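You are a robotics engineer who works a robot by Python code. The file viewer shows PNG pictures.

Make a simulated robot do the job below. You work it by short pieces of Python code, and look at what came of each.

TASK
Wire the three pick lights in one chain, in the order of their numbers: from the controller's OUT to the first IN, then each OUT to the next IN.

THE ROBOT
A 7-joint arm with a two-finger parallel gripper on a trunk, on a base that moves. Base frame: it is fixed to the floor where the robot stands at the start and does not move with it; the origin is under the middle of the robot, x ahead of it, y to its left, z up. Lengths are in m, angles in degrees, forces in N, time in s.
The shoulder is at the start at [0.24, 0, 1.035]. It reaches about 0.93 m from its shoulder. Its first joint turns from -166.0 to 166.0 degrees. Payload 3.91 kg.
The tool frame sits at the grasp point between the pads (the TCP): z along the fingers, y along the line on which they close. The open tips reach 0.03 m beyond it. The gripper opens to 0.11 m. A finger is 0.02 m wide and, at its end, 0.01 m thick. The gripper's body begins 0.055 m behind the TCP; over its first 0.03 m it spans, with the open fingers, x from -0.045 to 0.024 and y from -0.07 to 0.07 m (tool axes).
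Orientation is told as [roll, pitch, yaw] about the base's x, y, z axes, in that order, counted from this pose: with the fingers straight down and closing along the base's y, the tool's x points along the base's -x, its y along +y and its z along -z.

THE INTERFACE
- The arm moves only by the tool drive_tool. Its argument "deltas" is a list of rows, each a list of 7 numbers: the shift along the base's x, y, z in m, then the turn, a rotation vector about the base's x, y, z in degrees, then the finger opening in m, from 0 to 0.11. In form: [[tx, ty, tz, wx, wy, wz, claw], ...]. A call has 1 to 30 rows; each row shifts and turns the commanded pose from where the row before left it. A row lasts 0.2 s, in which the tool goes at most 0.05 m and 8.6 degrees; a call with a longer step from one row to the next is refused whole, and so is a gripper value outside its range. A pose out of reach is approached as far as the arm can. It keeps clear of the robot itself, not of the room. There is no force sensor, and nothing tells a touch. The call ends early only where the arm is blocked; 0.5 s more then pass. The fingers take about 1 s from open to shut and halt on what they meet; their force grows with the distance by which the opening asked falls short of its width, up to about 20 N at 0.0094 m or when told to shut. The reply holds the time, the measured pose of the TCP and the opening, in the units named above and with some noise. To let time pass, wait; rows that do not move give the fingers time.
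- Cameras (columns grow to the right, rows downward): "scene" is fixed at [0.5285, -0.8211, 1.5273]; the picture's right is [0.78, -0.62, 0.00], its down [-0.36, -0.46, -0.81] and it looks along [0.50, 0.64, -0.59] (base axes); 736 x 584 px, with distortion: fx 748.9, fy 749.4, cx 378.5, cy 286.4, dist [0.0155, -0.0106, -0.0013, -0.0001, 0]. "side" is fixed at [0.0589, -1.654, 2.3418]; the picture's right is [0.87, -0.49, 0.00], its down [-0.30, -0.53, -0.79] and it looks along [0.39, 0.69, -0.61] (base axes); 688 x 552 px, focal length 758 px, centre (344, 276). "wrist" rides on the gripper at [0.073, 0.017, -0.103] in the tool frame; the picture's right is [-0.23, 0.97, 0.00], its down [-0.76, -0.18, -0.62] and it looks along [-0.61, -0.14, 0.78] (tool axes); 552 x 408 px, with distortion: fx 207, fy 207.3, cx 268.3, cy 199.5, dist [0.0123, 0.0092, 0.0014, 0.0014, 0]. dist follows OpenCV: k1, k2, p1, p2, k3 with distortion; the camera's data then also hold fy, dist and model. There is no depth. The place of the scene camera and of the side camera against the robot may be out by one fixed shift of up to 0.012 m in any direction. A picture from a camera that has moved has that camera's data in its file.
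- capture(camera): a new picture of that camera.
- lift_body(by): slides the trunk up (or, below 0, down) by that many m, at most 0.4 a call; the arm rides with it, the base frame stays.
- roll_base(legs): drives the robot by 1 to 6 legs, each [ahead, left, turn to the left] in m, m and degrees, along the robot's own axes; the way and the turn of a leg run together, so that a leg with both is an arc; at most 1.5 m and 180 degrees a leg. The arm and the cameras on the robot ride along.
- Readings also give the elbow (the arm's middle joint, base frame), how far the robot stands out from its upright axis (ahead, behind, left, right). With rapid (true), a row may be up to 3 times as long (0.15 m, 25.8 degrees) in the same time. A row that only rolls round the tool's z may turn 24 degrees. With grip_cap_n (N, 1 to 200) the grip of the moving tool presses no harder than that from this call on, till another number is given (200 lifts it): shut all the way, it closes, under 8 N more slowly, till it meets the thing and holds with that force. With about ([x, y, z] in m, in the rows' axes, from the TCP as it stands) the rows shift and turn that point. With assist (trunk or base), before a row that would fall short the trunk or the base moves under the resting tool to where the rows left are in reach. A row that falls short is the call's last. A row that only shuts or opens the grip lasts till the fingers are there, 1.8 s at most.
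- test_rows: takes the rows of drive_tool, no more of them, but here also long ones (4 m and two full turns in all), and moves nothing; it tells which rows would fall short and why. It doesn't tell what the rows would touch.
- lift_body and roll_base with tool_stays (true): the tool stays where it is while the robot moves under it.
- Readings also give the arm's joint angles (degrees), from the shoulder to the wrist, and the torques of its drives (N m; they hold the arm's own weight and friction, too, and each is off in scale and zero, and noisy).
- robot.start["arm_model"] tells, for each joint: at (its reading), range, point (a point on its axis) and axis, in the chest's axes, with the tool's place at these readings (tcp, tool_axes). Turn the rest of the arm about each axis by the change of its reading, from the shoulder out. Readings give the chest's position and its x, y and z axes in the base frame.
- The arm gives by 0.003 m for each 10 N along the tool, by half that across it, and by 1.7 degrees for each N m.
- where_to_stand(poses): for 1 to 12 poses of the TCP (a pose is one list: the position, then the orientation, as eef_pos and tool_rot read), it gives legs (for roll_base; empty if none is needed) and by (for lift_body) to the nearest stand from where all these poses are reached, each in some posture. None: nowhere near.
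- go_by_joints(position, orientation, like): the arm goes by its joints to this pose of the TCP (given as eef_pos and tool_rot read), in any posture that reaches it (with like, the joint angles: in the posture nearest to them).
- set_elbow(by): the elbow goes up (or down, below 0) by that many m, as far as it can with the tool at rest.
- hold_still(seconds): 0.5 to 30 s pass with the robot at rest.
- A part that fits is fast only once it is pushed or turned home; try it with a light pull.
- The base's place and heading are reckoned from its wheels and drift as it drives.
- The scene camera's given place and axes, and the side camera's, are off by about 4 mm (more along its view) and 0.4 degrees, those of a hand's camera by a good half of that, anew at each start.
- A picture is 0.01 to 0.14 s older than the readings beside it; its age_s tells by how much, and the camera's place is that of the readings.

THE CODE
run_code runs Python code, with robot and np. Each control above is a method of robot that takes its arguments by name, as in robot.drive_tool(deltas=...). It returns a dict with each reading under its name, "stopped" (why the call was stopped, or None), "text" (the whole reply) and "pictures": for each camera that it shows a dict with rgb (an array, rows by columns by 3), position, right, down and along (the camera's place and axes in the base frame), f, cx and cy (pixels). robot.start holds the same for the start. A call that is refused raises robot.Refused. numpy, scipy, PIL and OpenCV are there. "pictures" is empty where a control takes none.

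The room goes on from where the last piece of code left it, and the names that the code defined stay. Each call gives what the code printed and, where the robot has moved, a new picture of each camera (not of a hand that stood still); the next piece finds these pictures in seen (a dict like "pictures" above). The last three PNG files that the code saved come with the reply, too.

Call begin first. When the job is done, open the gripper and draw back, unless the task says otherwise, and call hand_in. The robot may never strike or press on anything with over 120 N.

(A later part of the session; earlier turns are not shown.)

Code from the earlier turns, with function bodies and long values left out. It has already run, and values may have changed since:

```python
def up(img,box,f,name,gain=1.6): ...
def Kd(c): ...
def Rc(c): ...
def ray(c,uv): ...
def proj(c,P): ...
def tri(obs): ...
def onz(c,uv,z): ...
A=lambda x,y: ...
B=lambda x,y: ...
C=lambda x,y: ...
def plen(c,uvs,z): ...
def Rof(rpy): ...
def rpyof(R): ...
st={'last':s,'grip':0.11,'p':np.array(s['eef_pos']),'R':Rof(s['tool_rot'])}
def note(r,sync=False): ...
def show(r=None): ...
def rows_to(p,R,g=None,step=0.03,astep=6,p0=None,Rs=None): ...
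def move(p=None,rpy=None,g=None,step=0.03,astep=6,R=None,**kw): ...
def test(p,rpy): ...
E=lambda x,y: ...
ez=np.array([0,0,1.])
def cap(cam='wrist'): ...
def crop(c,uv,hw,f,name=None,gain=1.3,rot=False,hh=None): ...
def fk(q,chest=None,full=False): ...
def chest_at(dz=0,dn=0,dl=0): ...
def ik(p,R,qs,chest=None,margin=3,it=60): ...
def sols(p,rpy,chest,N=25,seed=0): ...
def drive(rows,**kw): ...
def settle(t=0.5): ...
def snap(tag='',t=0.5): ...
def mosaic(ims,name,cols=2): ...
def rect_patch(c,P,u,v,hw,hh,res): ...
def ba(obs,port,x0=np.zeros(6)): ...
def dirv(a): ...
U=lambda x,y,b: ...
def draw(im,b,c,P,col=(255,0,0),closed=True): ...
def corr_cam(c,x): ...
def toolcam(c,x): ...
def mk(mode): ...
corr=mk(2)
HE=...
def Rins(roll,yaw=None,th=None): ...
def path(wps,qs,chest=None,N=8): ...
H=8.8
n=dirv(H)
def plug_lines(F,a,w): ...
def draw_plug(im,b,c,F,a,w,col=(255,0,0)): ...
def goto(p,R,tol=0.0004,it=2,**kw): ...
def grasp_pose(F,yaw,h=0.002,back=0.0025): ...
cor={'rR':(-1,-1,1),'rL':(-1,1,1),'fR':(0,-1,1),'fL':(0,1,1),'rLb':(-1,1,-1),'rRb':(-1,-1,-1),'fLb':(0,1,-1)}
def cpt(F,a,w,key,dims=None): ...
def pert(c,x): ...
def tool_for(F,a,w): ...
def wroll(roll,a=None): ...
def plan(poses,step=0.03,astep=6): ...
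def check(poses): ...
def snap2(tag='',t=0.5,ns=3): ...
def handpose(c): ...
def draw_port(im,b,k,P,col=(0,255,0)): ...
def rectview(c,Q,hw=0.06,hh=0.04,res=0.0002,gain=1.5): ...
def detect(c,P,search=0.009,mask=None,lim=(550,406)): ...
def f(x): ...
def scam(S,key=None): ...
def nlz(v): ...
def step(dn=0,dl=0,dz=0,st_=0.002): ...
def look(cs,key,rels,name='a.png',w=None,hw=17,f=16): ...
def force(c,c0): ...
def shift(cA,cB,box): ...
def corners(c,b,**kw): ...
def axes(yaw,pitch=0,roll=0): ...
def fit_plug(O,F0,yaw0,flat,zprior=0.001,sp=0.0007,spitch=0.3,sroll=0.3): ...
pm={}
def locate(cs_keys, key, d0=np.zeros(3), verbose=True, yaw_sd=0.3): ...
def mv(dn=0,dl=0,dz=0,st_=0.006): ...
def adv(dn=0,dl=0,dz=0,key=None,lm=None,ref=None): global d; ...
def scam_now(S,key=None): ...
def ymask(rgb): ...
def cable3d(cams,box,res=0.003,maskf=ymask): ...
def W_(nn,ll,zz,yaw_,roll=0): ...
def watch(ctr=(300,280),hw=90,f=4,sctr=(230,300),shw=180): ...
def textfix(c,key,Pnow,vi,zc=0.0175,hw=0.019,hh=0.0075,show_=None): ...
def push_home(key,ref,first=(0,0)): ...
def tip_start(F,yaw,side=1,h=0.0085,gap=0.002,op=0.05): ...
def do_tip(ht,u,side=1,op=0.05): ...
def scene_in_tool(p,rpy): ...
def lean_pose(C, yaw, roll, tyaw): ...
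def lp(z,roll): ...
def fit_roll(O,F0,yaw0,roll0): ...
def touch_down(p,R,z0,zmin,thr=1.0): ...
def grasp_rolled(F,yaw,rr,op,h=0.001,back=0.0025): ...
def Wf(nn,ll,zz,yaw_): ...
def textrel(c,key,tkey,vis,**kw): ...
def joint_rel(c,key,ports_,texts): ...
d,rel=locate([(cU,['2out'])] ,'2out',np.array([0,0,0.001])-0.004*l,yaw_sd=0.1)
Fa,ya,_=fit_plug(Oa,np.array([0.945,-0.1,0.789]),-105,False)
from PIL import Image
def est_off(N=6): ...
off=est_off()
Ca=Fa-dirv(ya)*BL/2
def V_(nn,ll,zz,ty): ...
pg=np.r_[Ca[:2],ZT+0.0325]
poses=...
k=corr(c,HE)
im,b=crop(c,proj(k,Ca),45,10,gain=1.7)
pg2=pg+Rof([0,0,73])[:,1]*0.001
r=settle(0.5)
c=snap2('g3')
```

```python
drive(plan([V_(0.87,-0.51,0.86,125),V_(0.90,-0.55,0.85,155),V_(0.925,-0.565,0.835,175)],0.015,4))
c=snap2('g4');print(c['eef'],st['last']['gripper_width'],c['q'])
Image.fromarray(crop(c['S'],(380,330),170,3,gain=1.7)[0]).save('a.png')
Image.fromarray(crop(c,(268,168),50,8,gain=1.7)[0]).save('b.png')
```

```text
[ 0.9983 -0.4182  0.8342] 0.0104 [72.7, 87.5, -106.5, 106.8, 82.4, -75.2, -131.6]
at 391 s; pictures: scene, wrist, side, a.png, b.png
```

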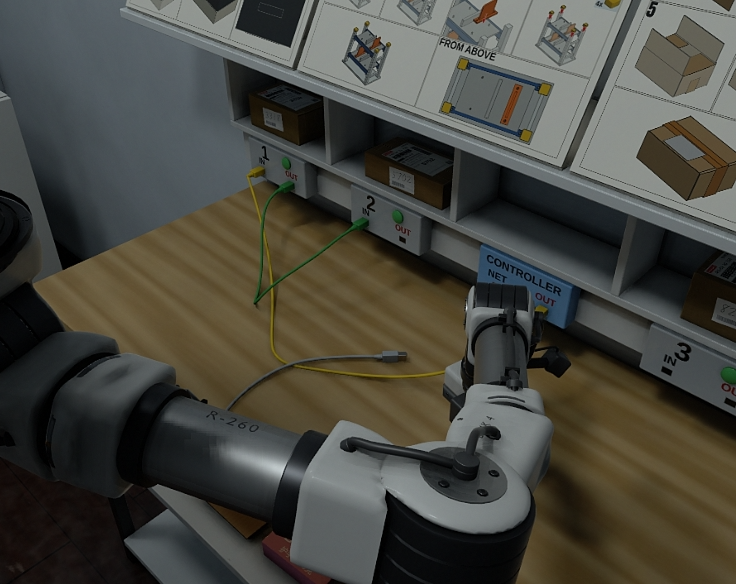

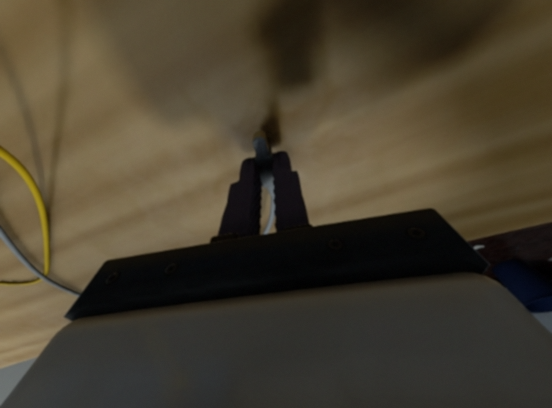

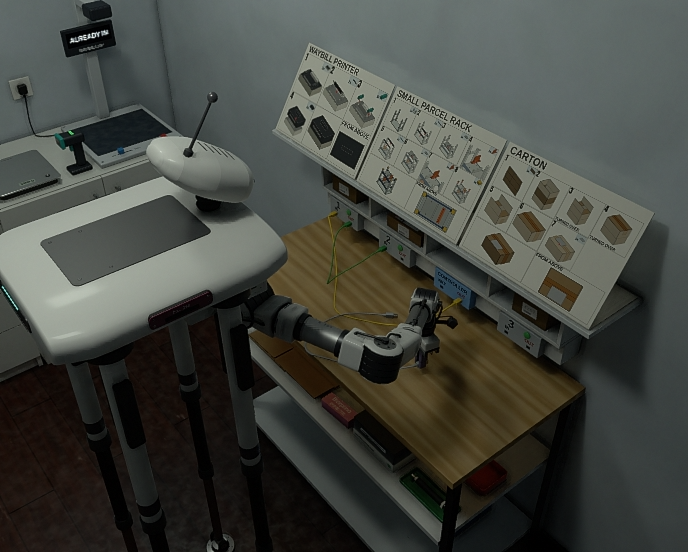

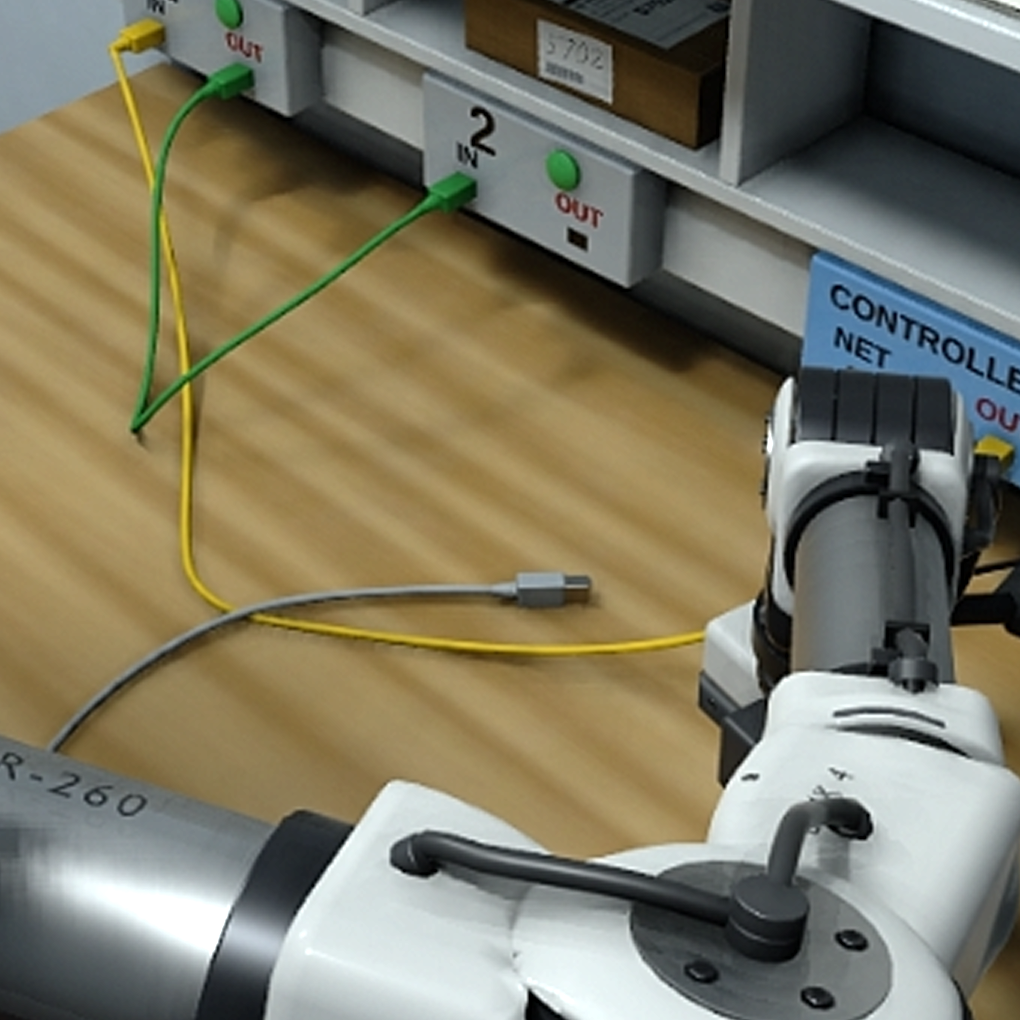

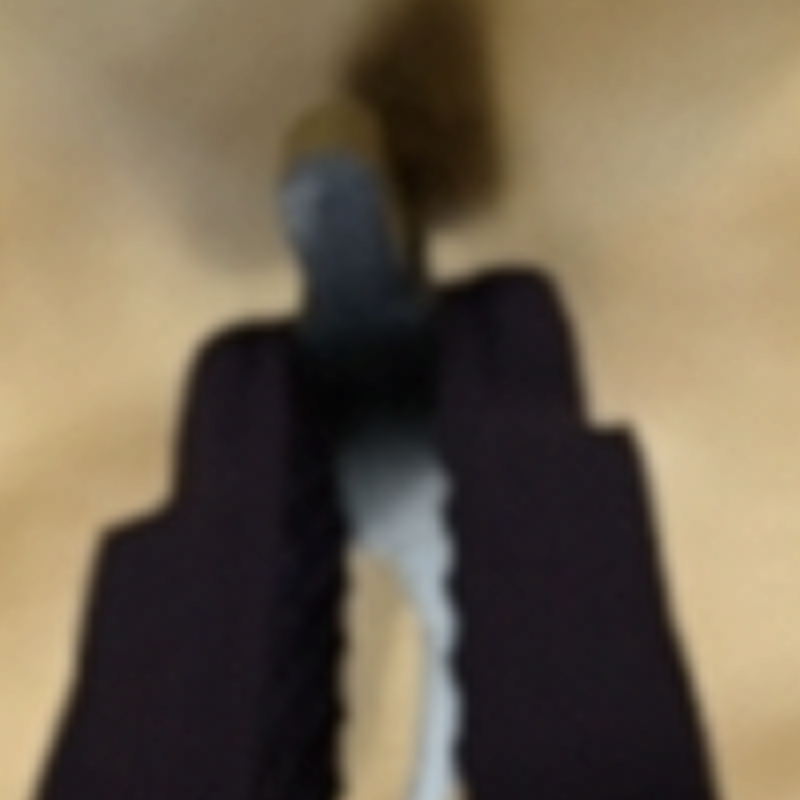

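```python
p_=st['p'].copy();p_[2]=pg2[2]+off[2]+0.0003
move(p_,step=0.006)
c=snap2('g5');print(c['eef'])
for g_ in [0.0135,0.017,0.024]:
    move(g=g_);settle(0.5)
c1=snap2('g6')
mv(0,0,45,0.012)
c=snap2('g7')
Dd=cap('side')
mosaic([crop(c1,(268,168),50,6,gain=2)[0],crop(c,(268,148),50,6,gain=2)[0],crop(Dd,(360,330),75,4,gain=1.8)[0]],'a.png',3)
```

```text
[ 0.9988 -0.418   0.8143]
at 399 s; pictures: scene, wrist, side, a.png
```

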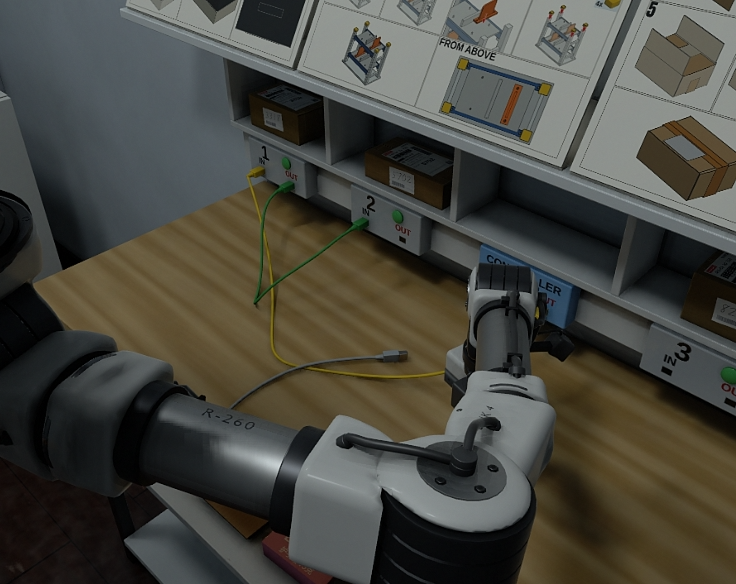

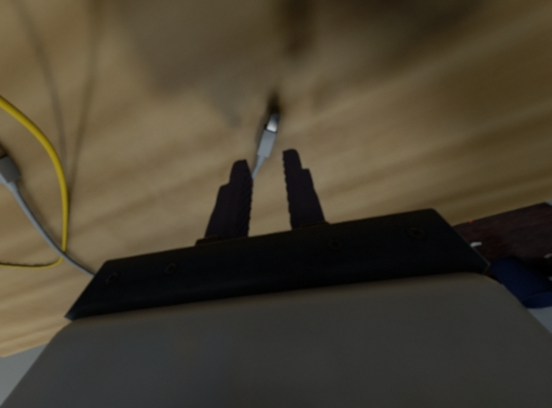

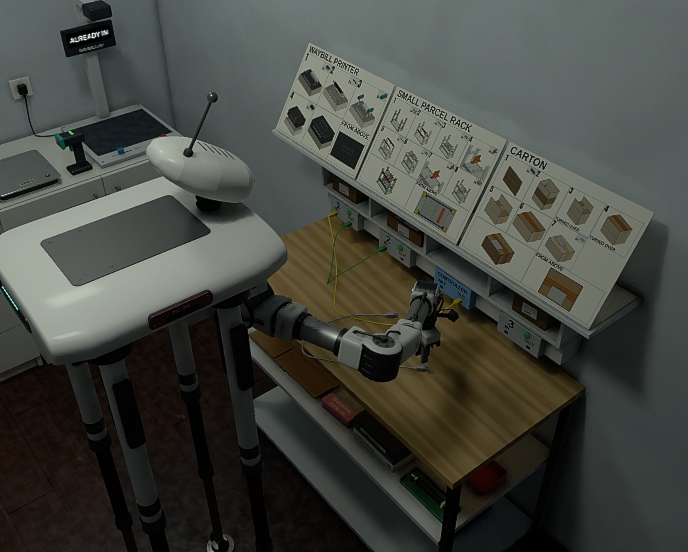

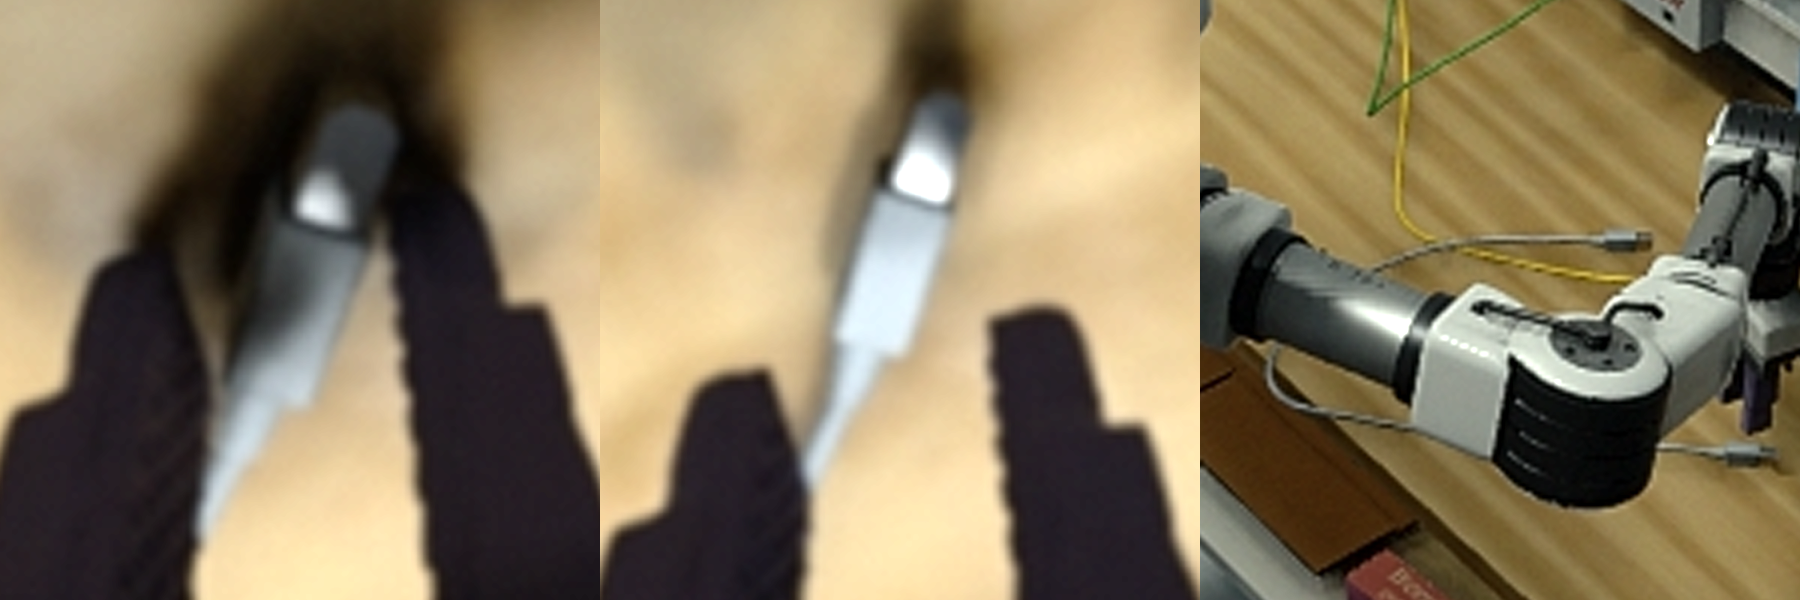

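```python
b=(218,98,6)
O=corners(c,b,fL=(278,192),fR=(352,208),rL=(233,343),rR=(303,358))
Fa,ya,_=fit_plug(O,np.array([1.005,-0.425,0.789]),-35,False)
print(nlz(Fa));cprev=c;Oprev=O
hand={'F':np.array([-0.0075,0.0004,0.038]),'a':np.array([-0.787,0,0.617]),'w':np.array([-0.617,0,-0.787])}
pgr,Rgr=grasp_pose(Fa,ya)
pre=pgr-Rgr[:,2]*0.035
p0=st['p']+0.04*ez-0.02*n
poses=[(p0,st['R']),(p0,Rof([0,0,90])),(p0,Rof([0,0,10])),(pre+0.02*ez,Rof([0,-20,ya])),(pre,Rgr),(pgr,Rgr),(pgr+0.05*ez,Rgr),W_(0.98,-0.62,0.88,H,0),W_(1.04,-0.66,0.91,H,-45),W_(1.09,-0.677,0.926,H,-90),W_(1.12,-0.677,0.894,H,-90),W_(1.142,-0.677,0.894,H,-90)]
for q_,e_,el in path([(st['p'],st['R'])]+poses,st['last']['joint angles']): print(q_,e_,nlz(el))
print(len(plan(poses,0.1,15)))
print(robot.test_rows(deltas=plan(poses,0.3,45))['text'])
```

```text
F [ 1.0087 -0.4255  0.7895] ypr [-34.3976  -0.0662   0.0386] rms 0.753335260842983 last view shift [ 0.      0.     -0.2879]
[ 0.9318 -0.5748  0.7895]
[  77.   92. -100.  113.   88.  -80. -131.] 0.0001 [ 0.5954 -0.7409  1.1687]
[ 77.  91. -99. 113.  87. -81. -46.] 0.0001 [ 0.5943 -0.7413  1.1613]
[ 77.  89. -98. 113.  86. -83.  34.] 0.0001 [ 0.5929 -0.7416  1.1515]
[  78.   83. -105.  126.   56.  -83.   95.] 0.0001 [ 0.5868 -0.7399  1.1125]
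[  76.   82. -115.  131.   30.  -87.  108.] 0.0001 [ 0.5961 -0.7347  1.0987]
[  75.   81. -117.  126.   28.  -83.  107.] 0.0001 [ 0.5979 -0.7319  1.0883]
[  76.   84. -112.  130.   34.  -85.  105.] 0.0001 [ 0.5945 -0.7379  1.1151]
[  87.  103. -114.  120.   56.  -34.   54.] 0.0001 [ 0.5285 -0.7496  1.2301]
[  67.  106. -120.  117.   29.  -69.   59.] 0.0001 [ 0.6442 -0.7112  1.2418]
[  45.  101. -140.  100.   12.  -96.   51.] 0.0001 [ 0.7515 -0.6365  1.2022]
[  41.   95. -141.   90.   11.  -93.   50.] 0.0001 [ 0.7675 -0.6206  1.1686]
[  39.   94. -140.   85.   12.  -90.   49.] 0.0001 [ 0.7748 -0.6111  1.1619]
32
every row is in reach
at 399 s; pictures: scene, wrist, side
```

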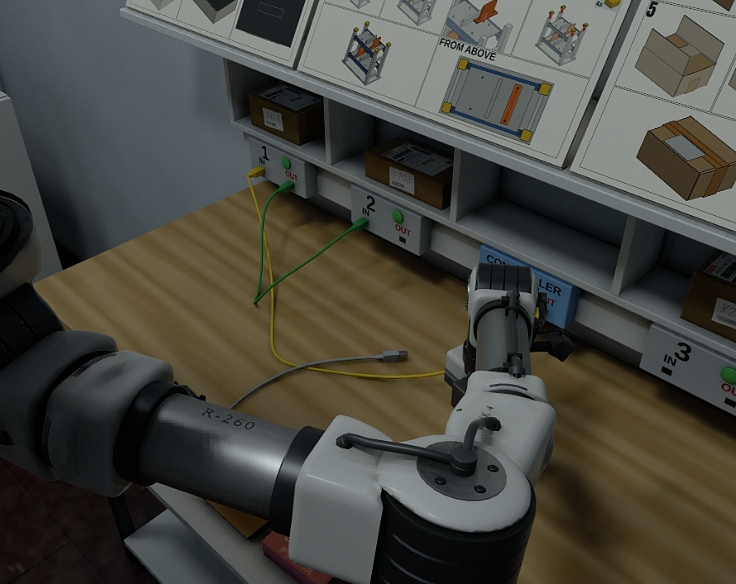

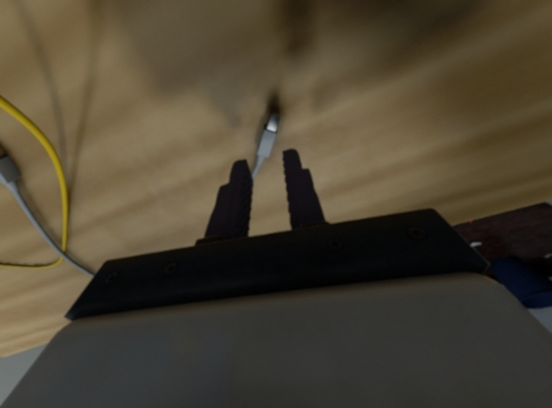

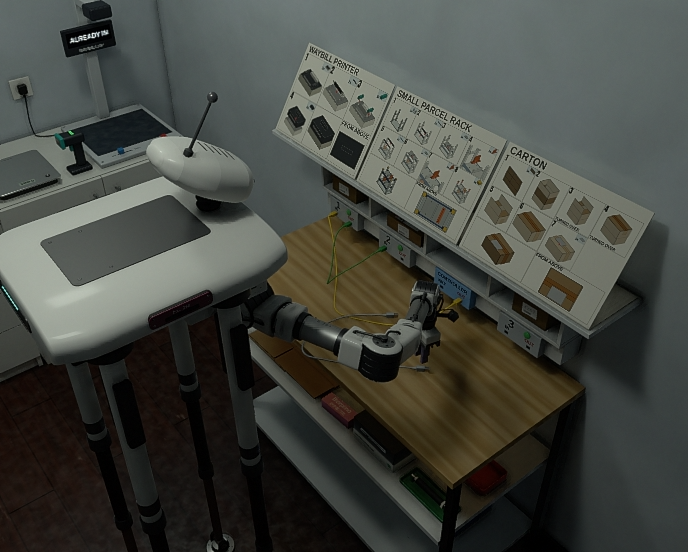

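```python
drive(plan(poses[:3],0.03,8))
drive(plan([(poses[3][0]+off,poses[3][1]),(pre+off,Rgr)],0.02,6))
c=snap2('g8');k=corr(c,HE)
im,b=crop(c,proj(k,Fa-dirv(ya)*0.008),30,15,gain=1.7)
im2=im.copy();draw_plug(im2,b,k,Fa,dirv(ya),ez)
mosaic([im,im2],'a.png',2);print(b,c['q'])
print(cor)
```

```text
(236, 114, 15) [76.5, 81.1, -114.8, 131.4, 29.2, -87.4, 106.8]
{'rR': (-1, -1, 1), 'rL': (-1, 1, 1), 'fR': (0, -1, 1), 'fL': (0, 1, 1), 'rLb': (-1, 1, -1), 'rRb': (-1, -1, -1), 'fLb': (0, 1, -1), 'fRb': (0, -1, -1)}
at 407 s; pictures: scene, wrist, side, a.png
```

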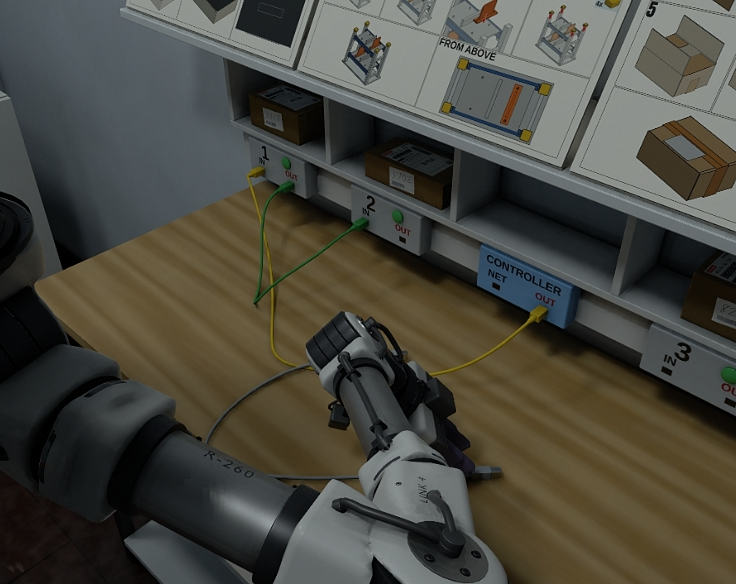

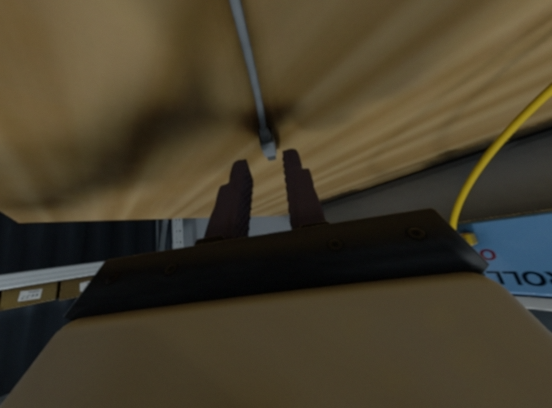

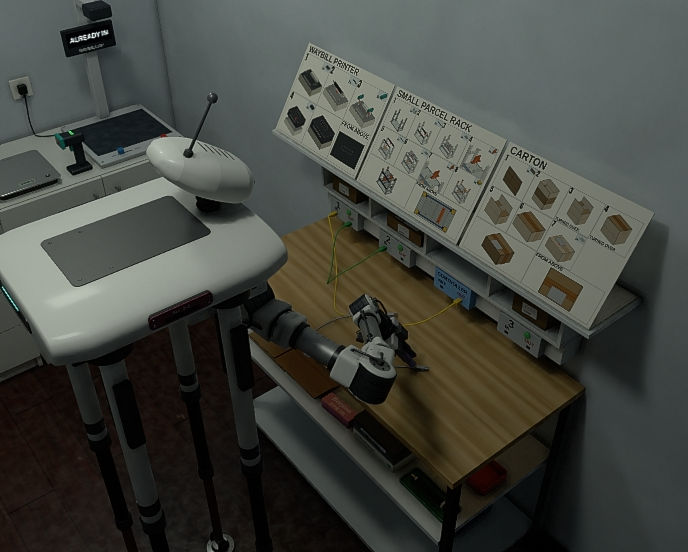

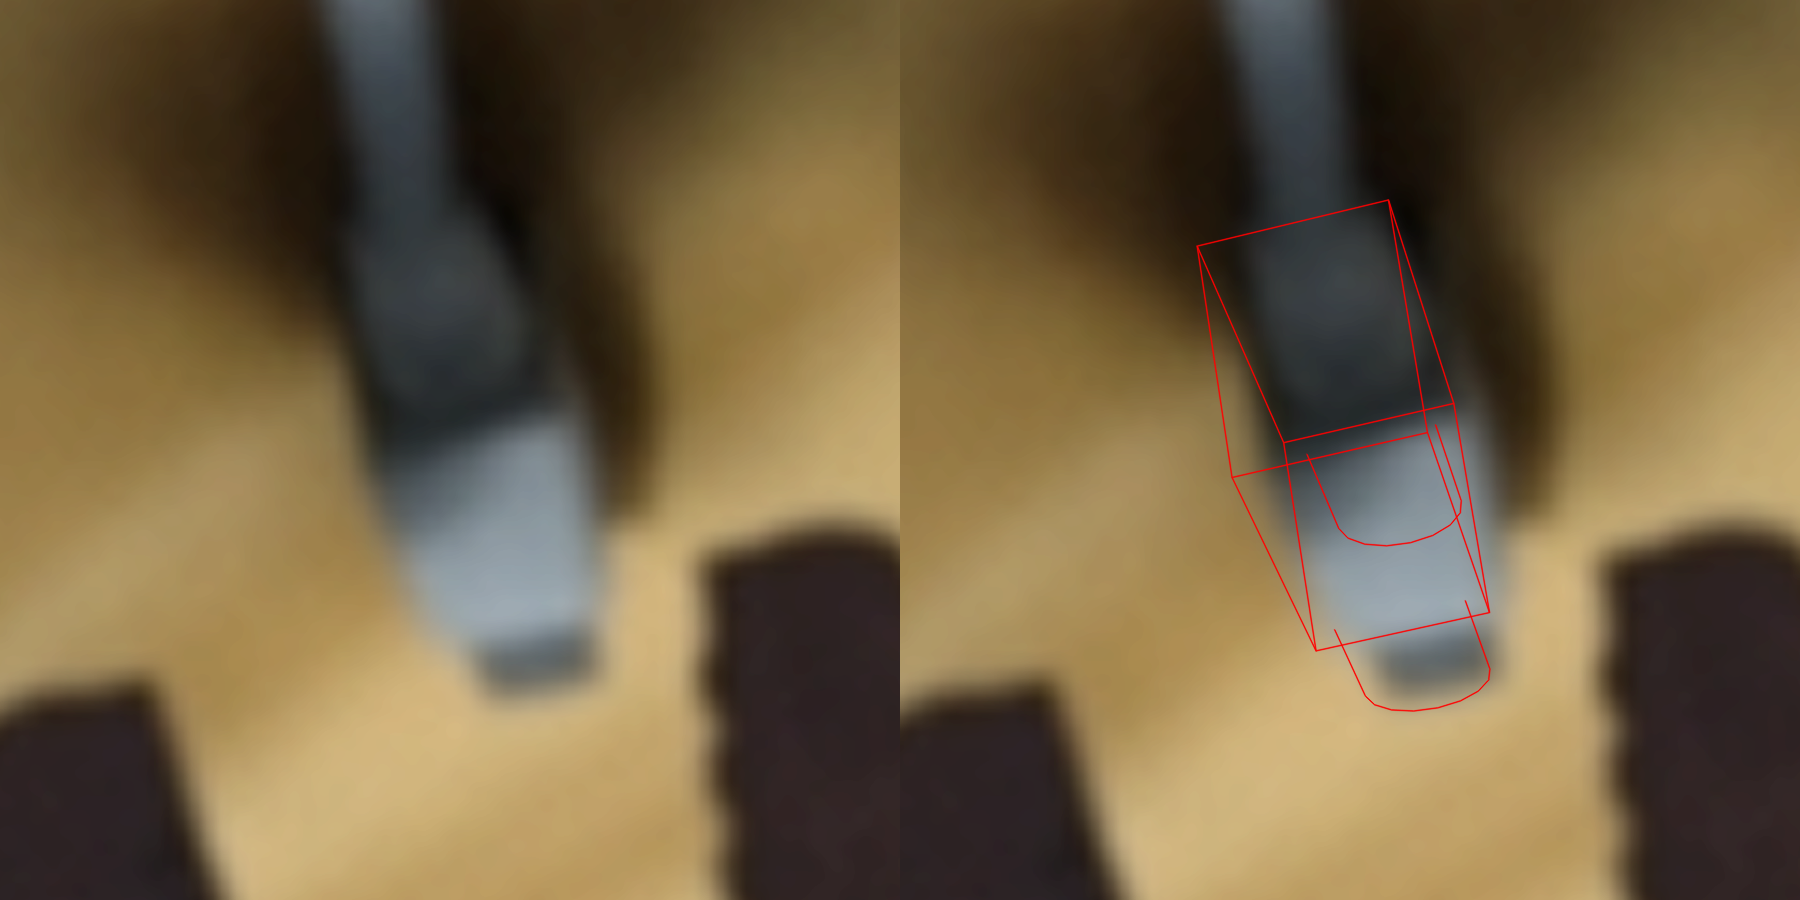

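```python
O2=corners(c,b,rR=(378,465),rL=(572,412),fR=(437,658),fL=(602,622))
Fa,ya,_=fit_plug(Oprev+O2,Fa,ya,False)
Fa2,ya2,_=fit_plug(O2,Fa,ya,False)
Fa=(Fa+Fa2)/2
pgr,Rgr=grasp_pose(Fa,ya)
move(pgr+off-Rgr[:,2]*0.015,R=Rgr,step=0.01)
move(pgr+off,R=Rgr,step=0.006)
c=snap2('g9');k=corr(c,HE)
im,b=crop(c,proj(k,Fa-dirv(ya)*0.008),30,15,gain=2)
im2=im.copy();draw_plug(im2,b,k,Fa,dirv(ya),ez)
mosaic([im,im2],'a.png',2);print(b,c['eef'],pgr)
ks=scam_now(c['S']);Image.fromarray(crop(c['S'],proj(ks,Fa),40,10,gain=2)[0]).save('b.png')
```

```text
F [ 1.0091 -0.425   0.7897] ypr [-36.1783   0.1846   0.0058] rms 1.0981538982139136 last view shift [-0.3896 -0.7241  0.0016]
F [ 1.0088 -0.4242  0.7897] ypr [-38.2275   0.2593  -0.0731] rms 0.8913088389181287 last view shift [ 0.     -0.     -0.3067]
(235, 134, 15) [ 0.9854 -0.4072  0.8145] [ 0.9857 -0.4076  0.8138]
at 409 s; pictures: scene, wrist, side, a.png, b.png
```

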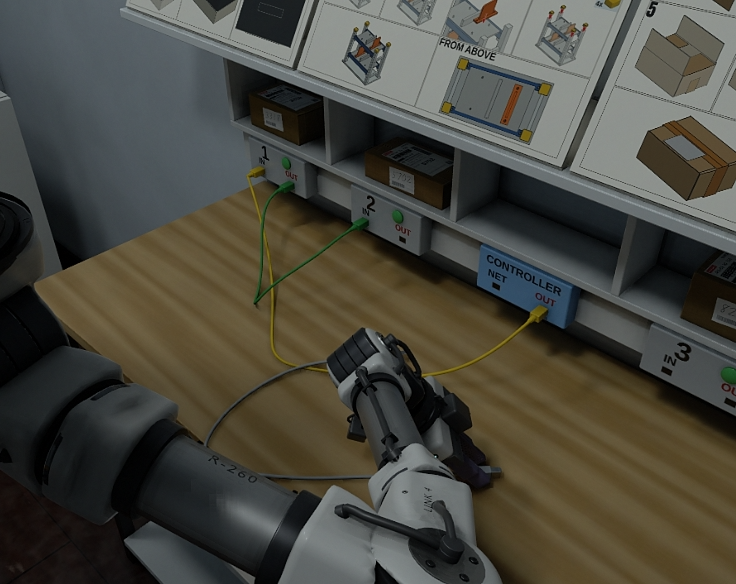

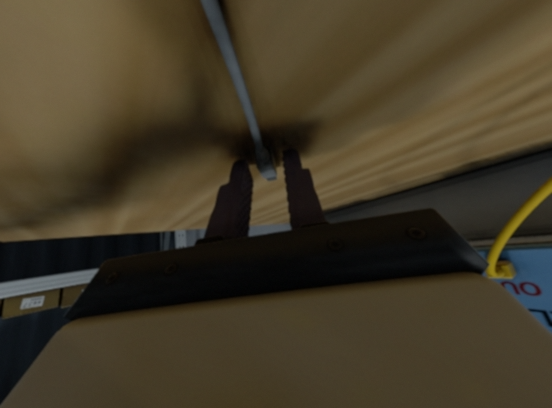

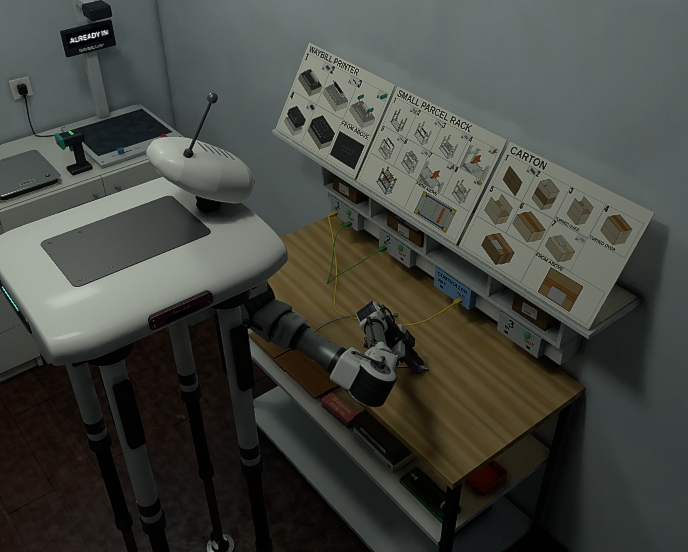

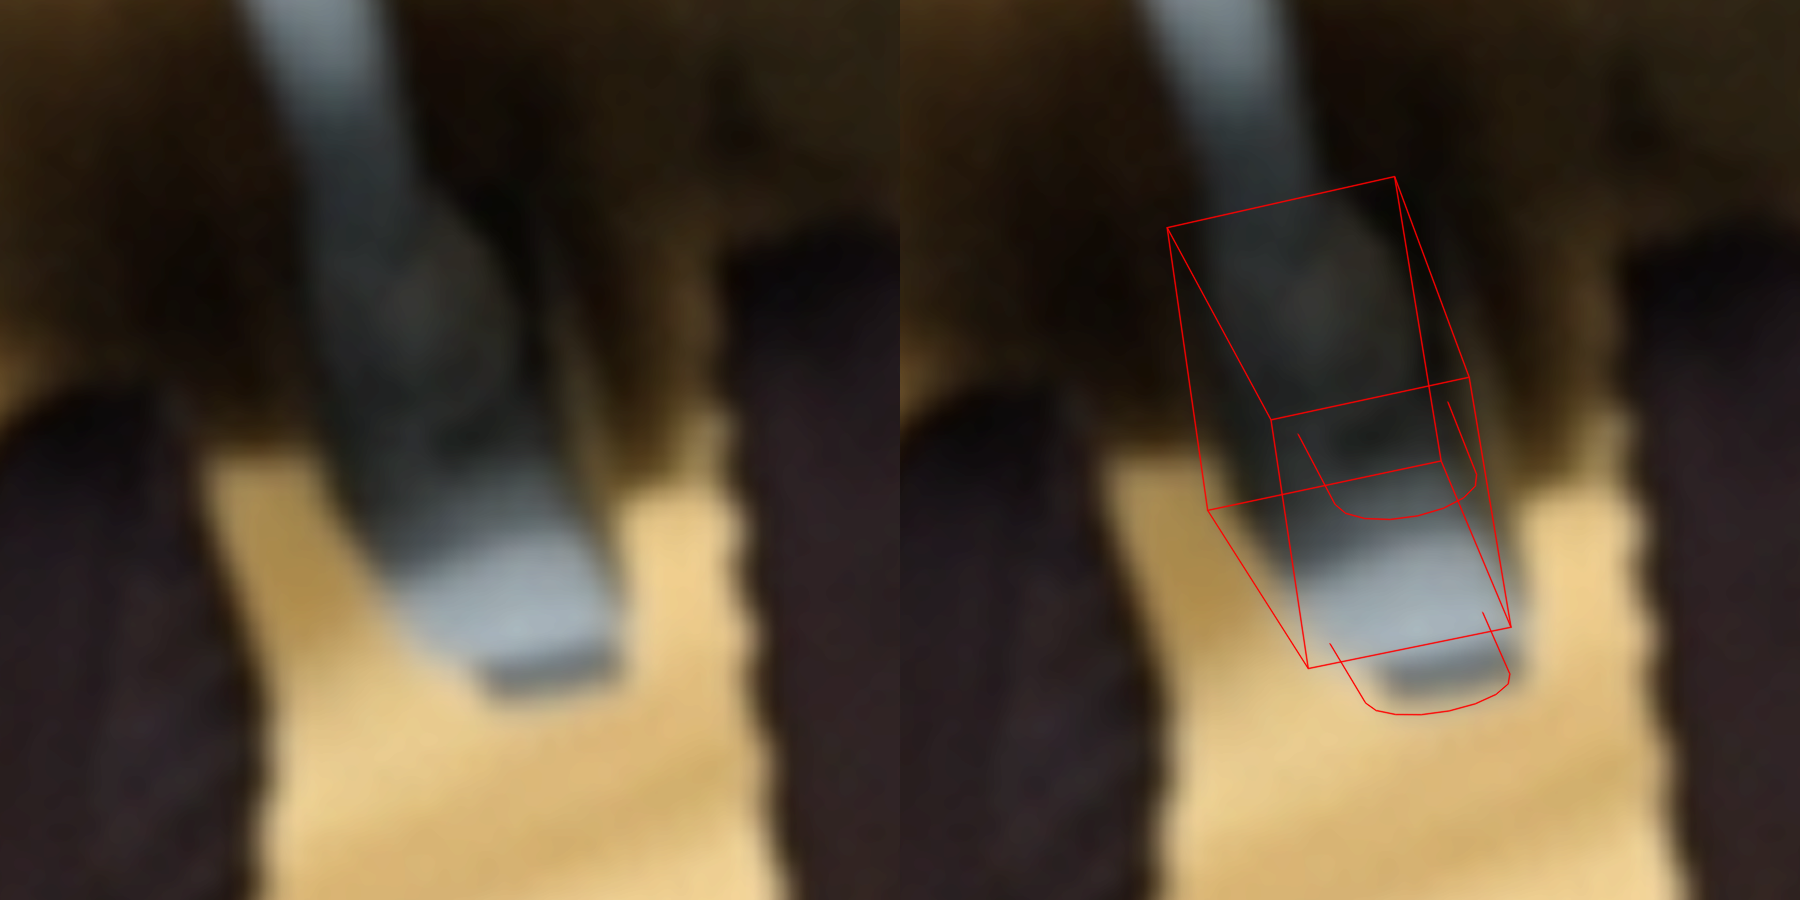

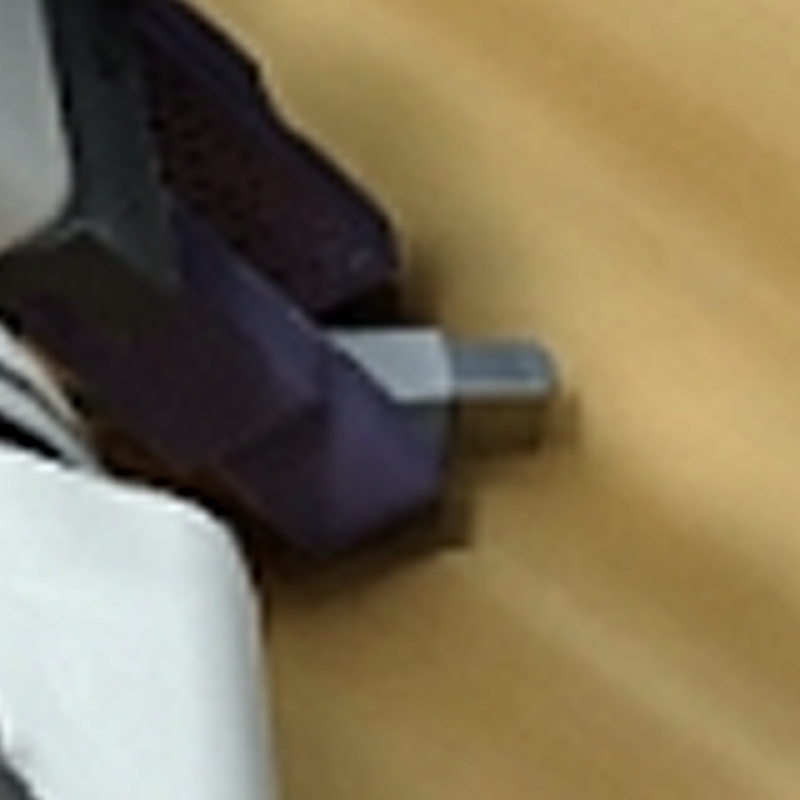

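```python
Rt=Rof(c['rpy']);Ft=Rt.T@(Fa-c['eef']);print('pred in-hand F',Ft)
move(g=0.0);r=settle(0.5);print(r['gripper_width'])
c1=snap2('g10')
mv(0,0,50,0.012)
c=snap2('g11',ns=4);k=corr(c,HE)
im,b=crop(c,(266,166),26,17,gain=1.9)
im2=im.copy();draw_plug(im2,b,k,*handpose(c))
mosaic([im,im2],'a.png',2);print(b,c['eef'],st['last']['gripper_width'])
ks=scam_now(c['S']);im3,b3=crop(c['S'],proj(ks,handpose(c)[0]),30,14,gain=2);im4=im3.copy();draw_plug(im4,b3,ks,*handpose(c));mosaic([im3,im4],'b.png',2)
```

```text
pred in-hand F [-0.0077 -0.0005  0.0376]
0.0106
(240, 140, 17) [ 0.9855 -0.4065  0.8642] 0.0106
at 413 s; pictures: scene, wrist, side, a.png, b.png
```

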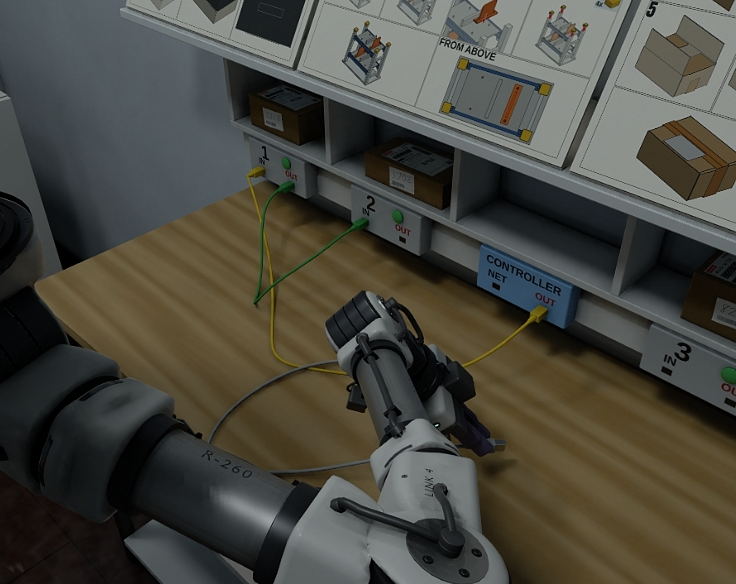

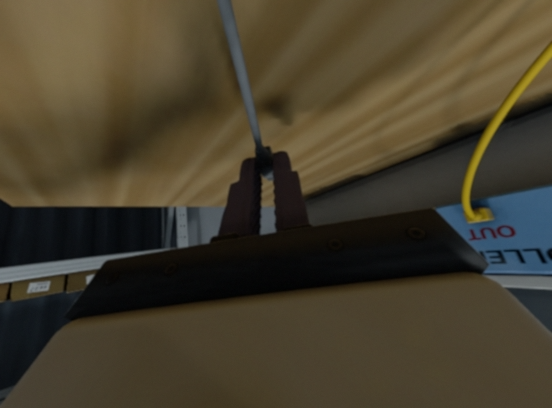

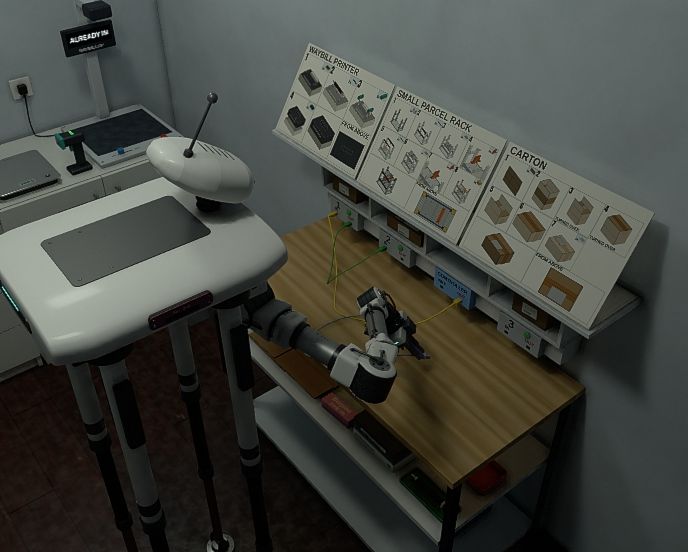

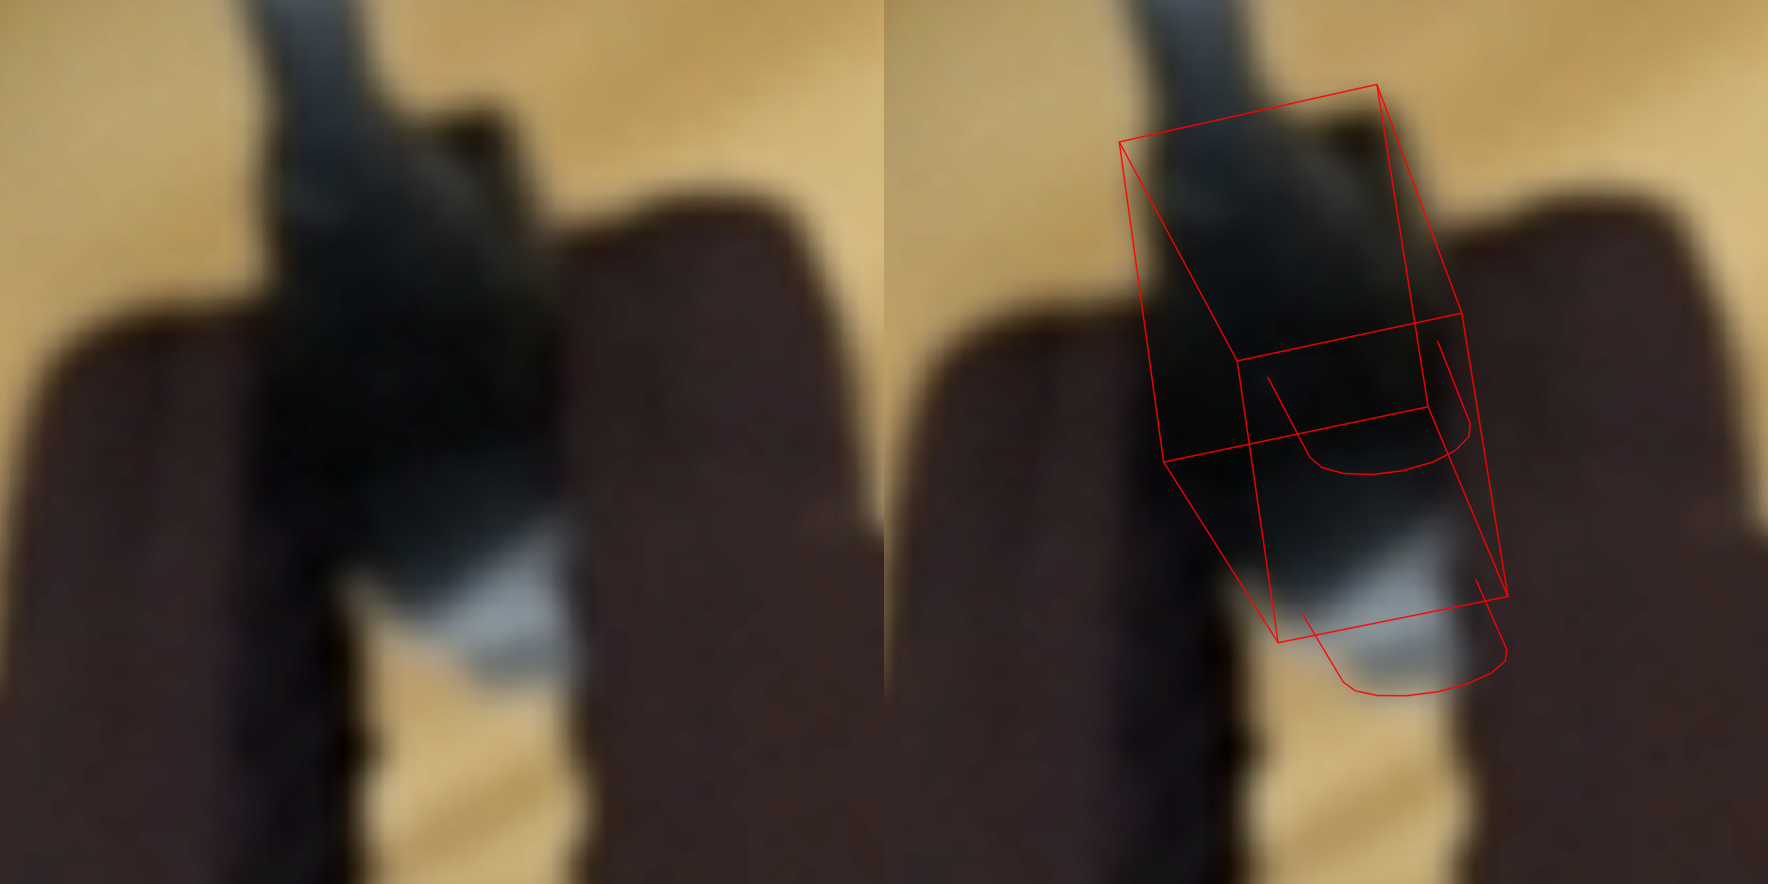

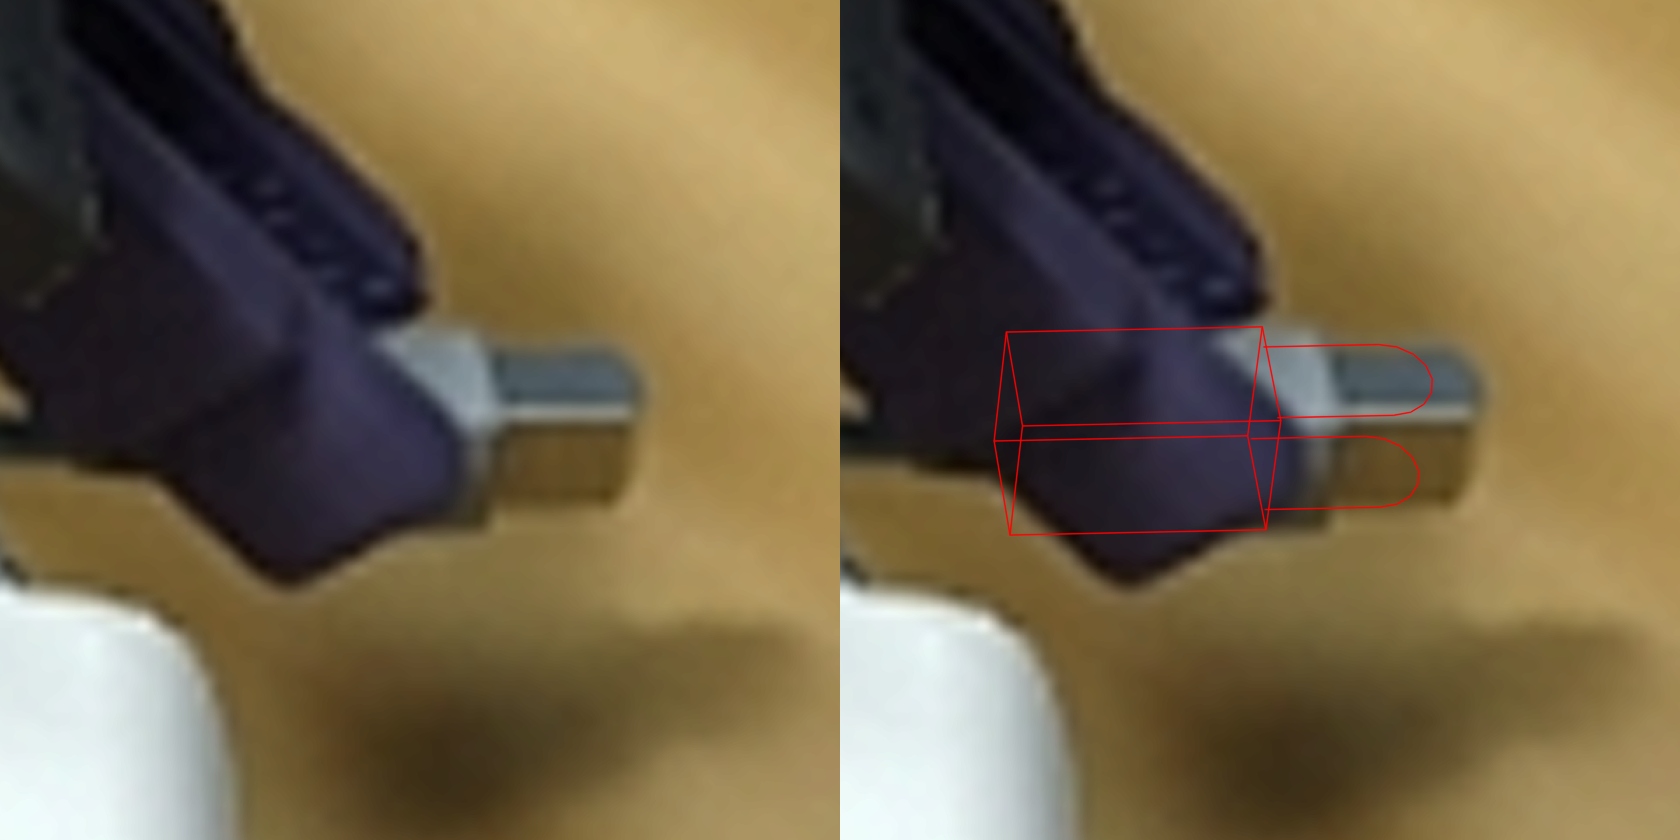

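```python
def Wd(*a): 
    p,R=W_(*a);return p+d+off,R
drive(plan([Wd(0.98,-0.62,0.88,-5,0),Wd(1.03,-0.66,0.91,H,-45)],0.02,5))
ims=watch((390,330),90,4,(450,380),200)
drive(plan([Wd(1.08,-0.677,0.926,H,-90)],0.02,5))
c=snap2('h0',ns=4);print(c['q'],c['eef'],st['last']['gripper_width'])
k=corr(c,HE)
im,b=crop(c,proj(k,pm['3in']+d),50,9,gain=1.7)
im2=im.copy();draw_plug(im2,b,k,*handpose(c));draw_port(im2,b,k,pm['3in']+d);draw_port(im2,b,k,pm['3out']+d)
mosaic([im,im2],'a.png',2)
mosaic(ims+watch((390,330),90,4,(450,380),200),'b.png',2)
```

```text
[53.8, 95.2, -130.3, 102.9, 2.5, -97.3, 41.1] [ 1.1382 -0.4908  0.9266] 0.0105
at 419 s; pictures: scene, wrist, side, a.png, b.png
```

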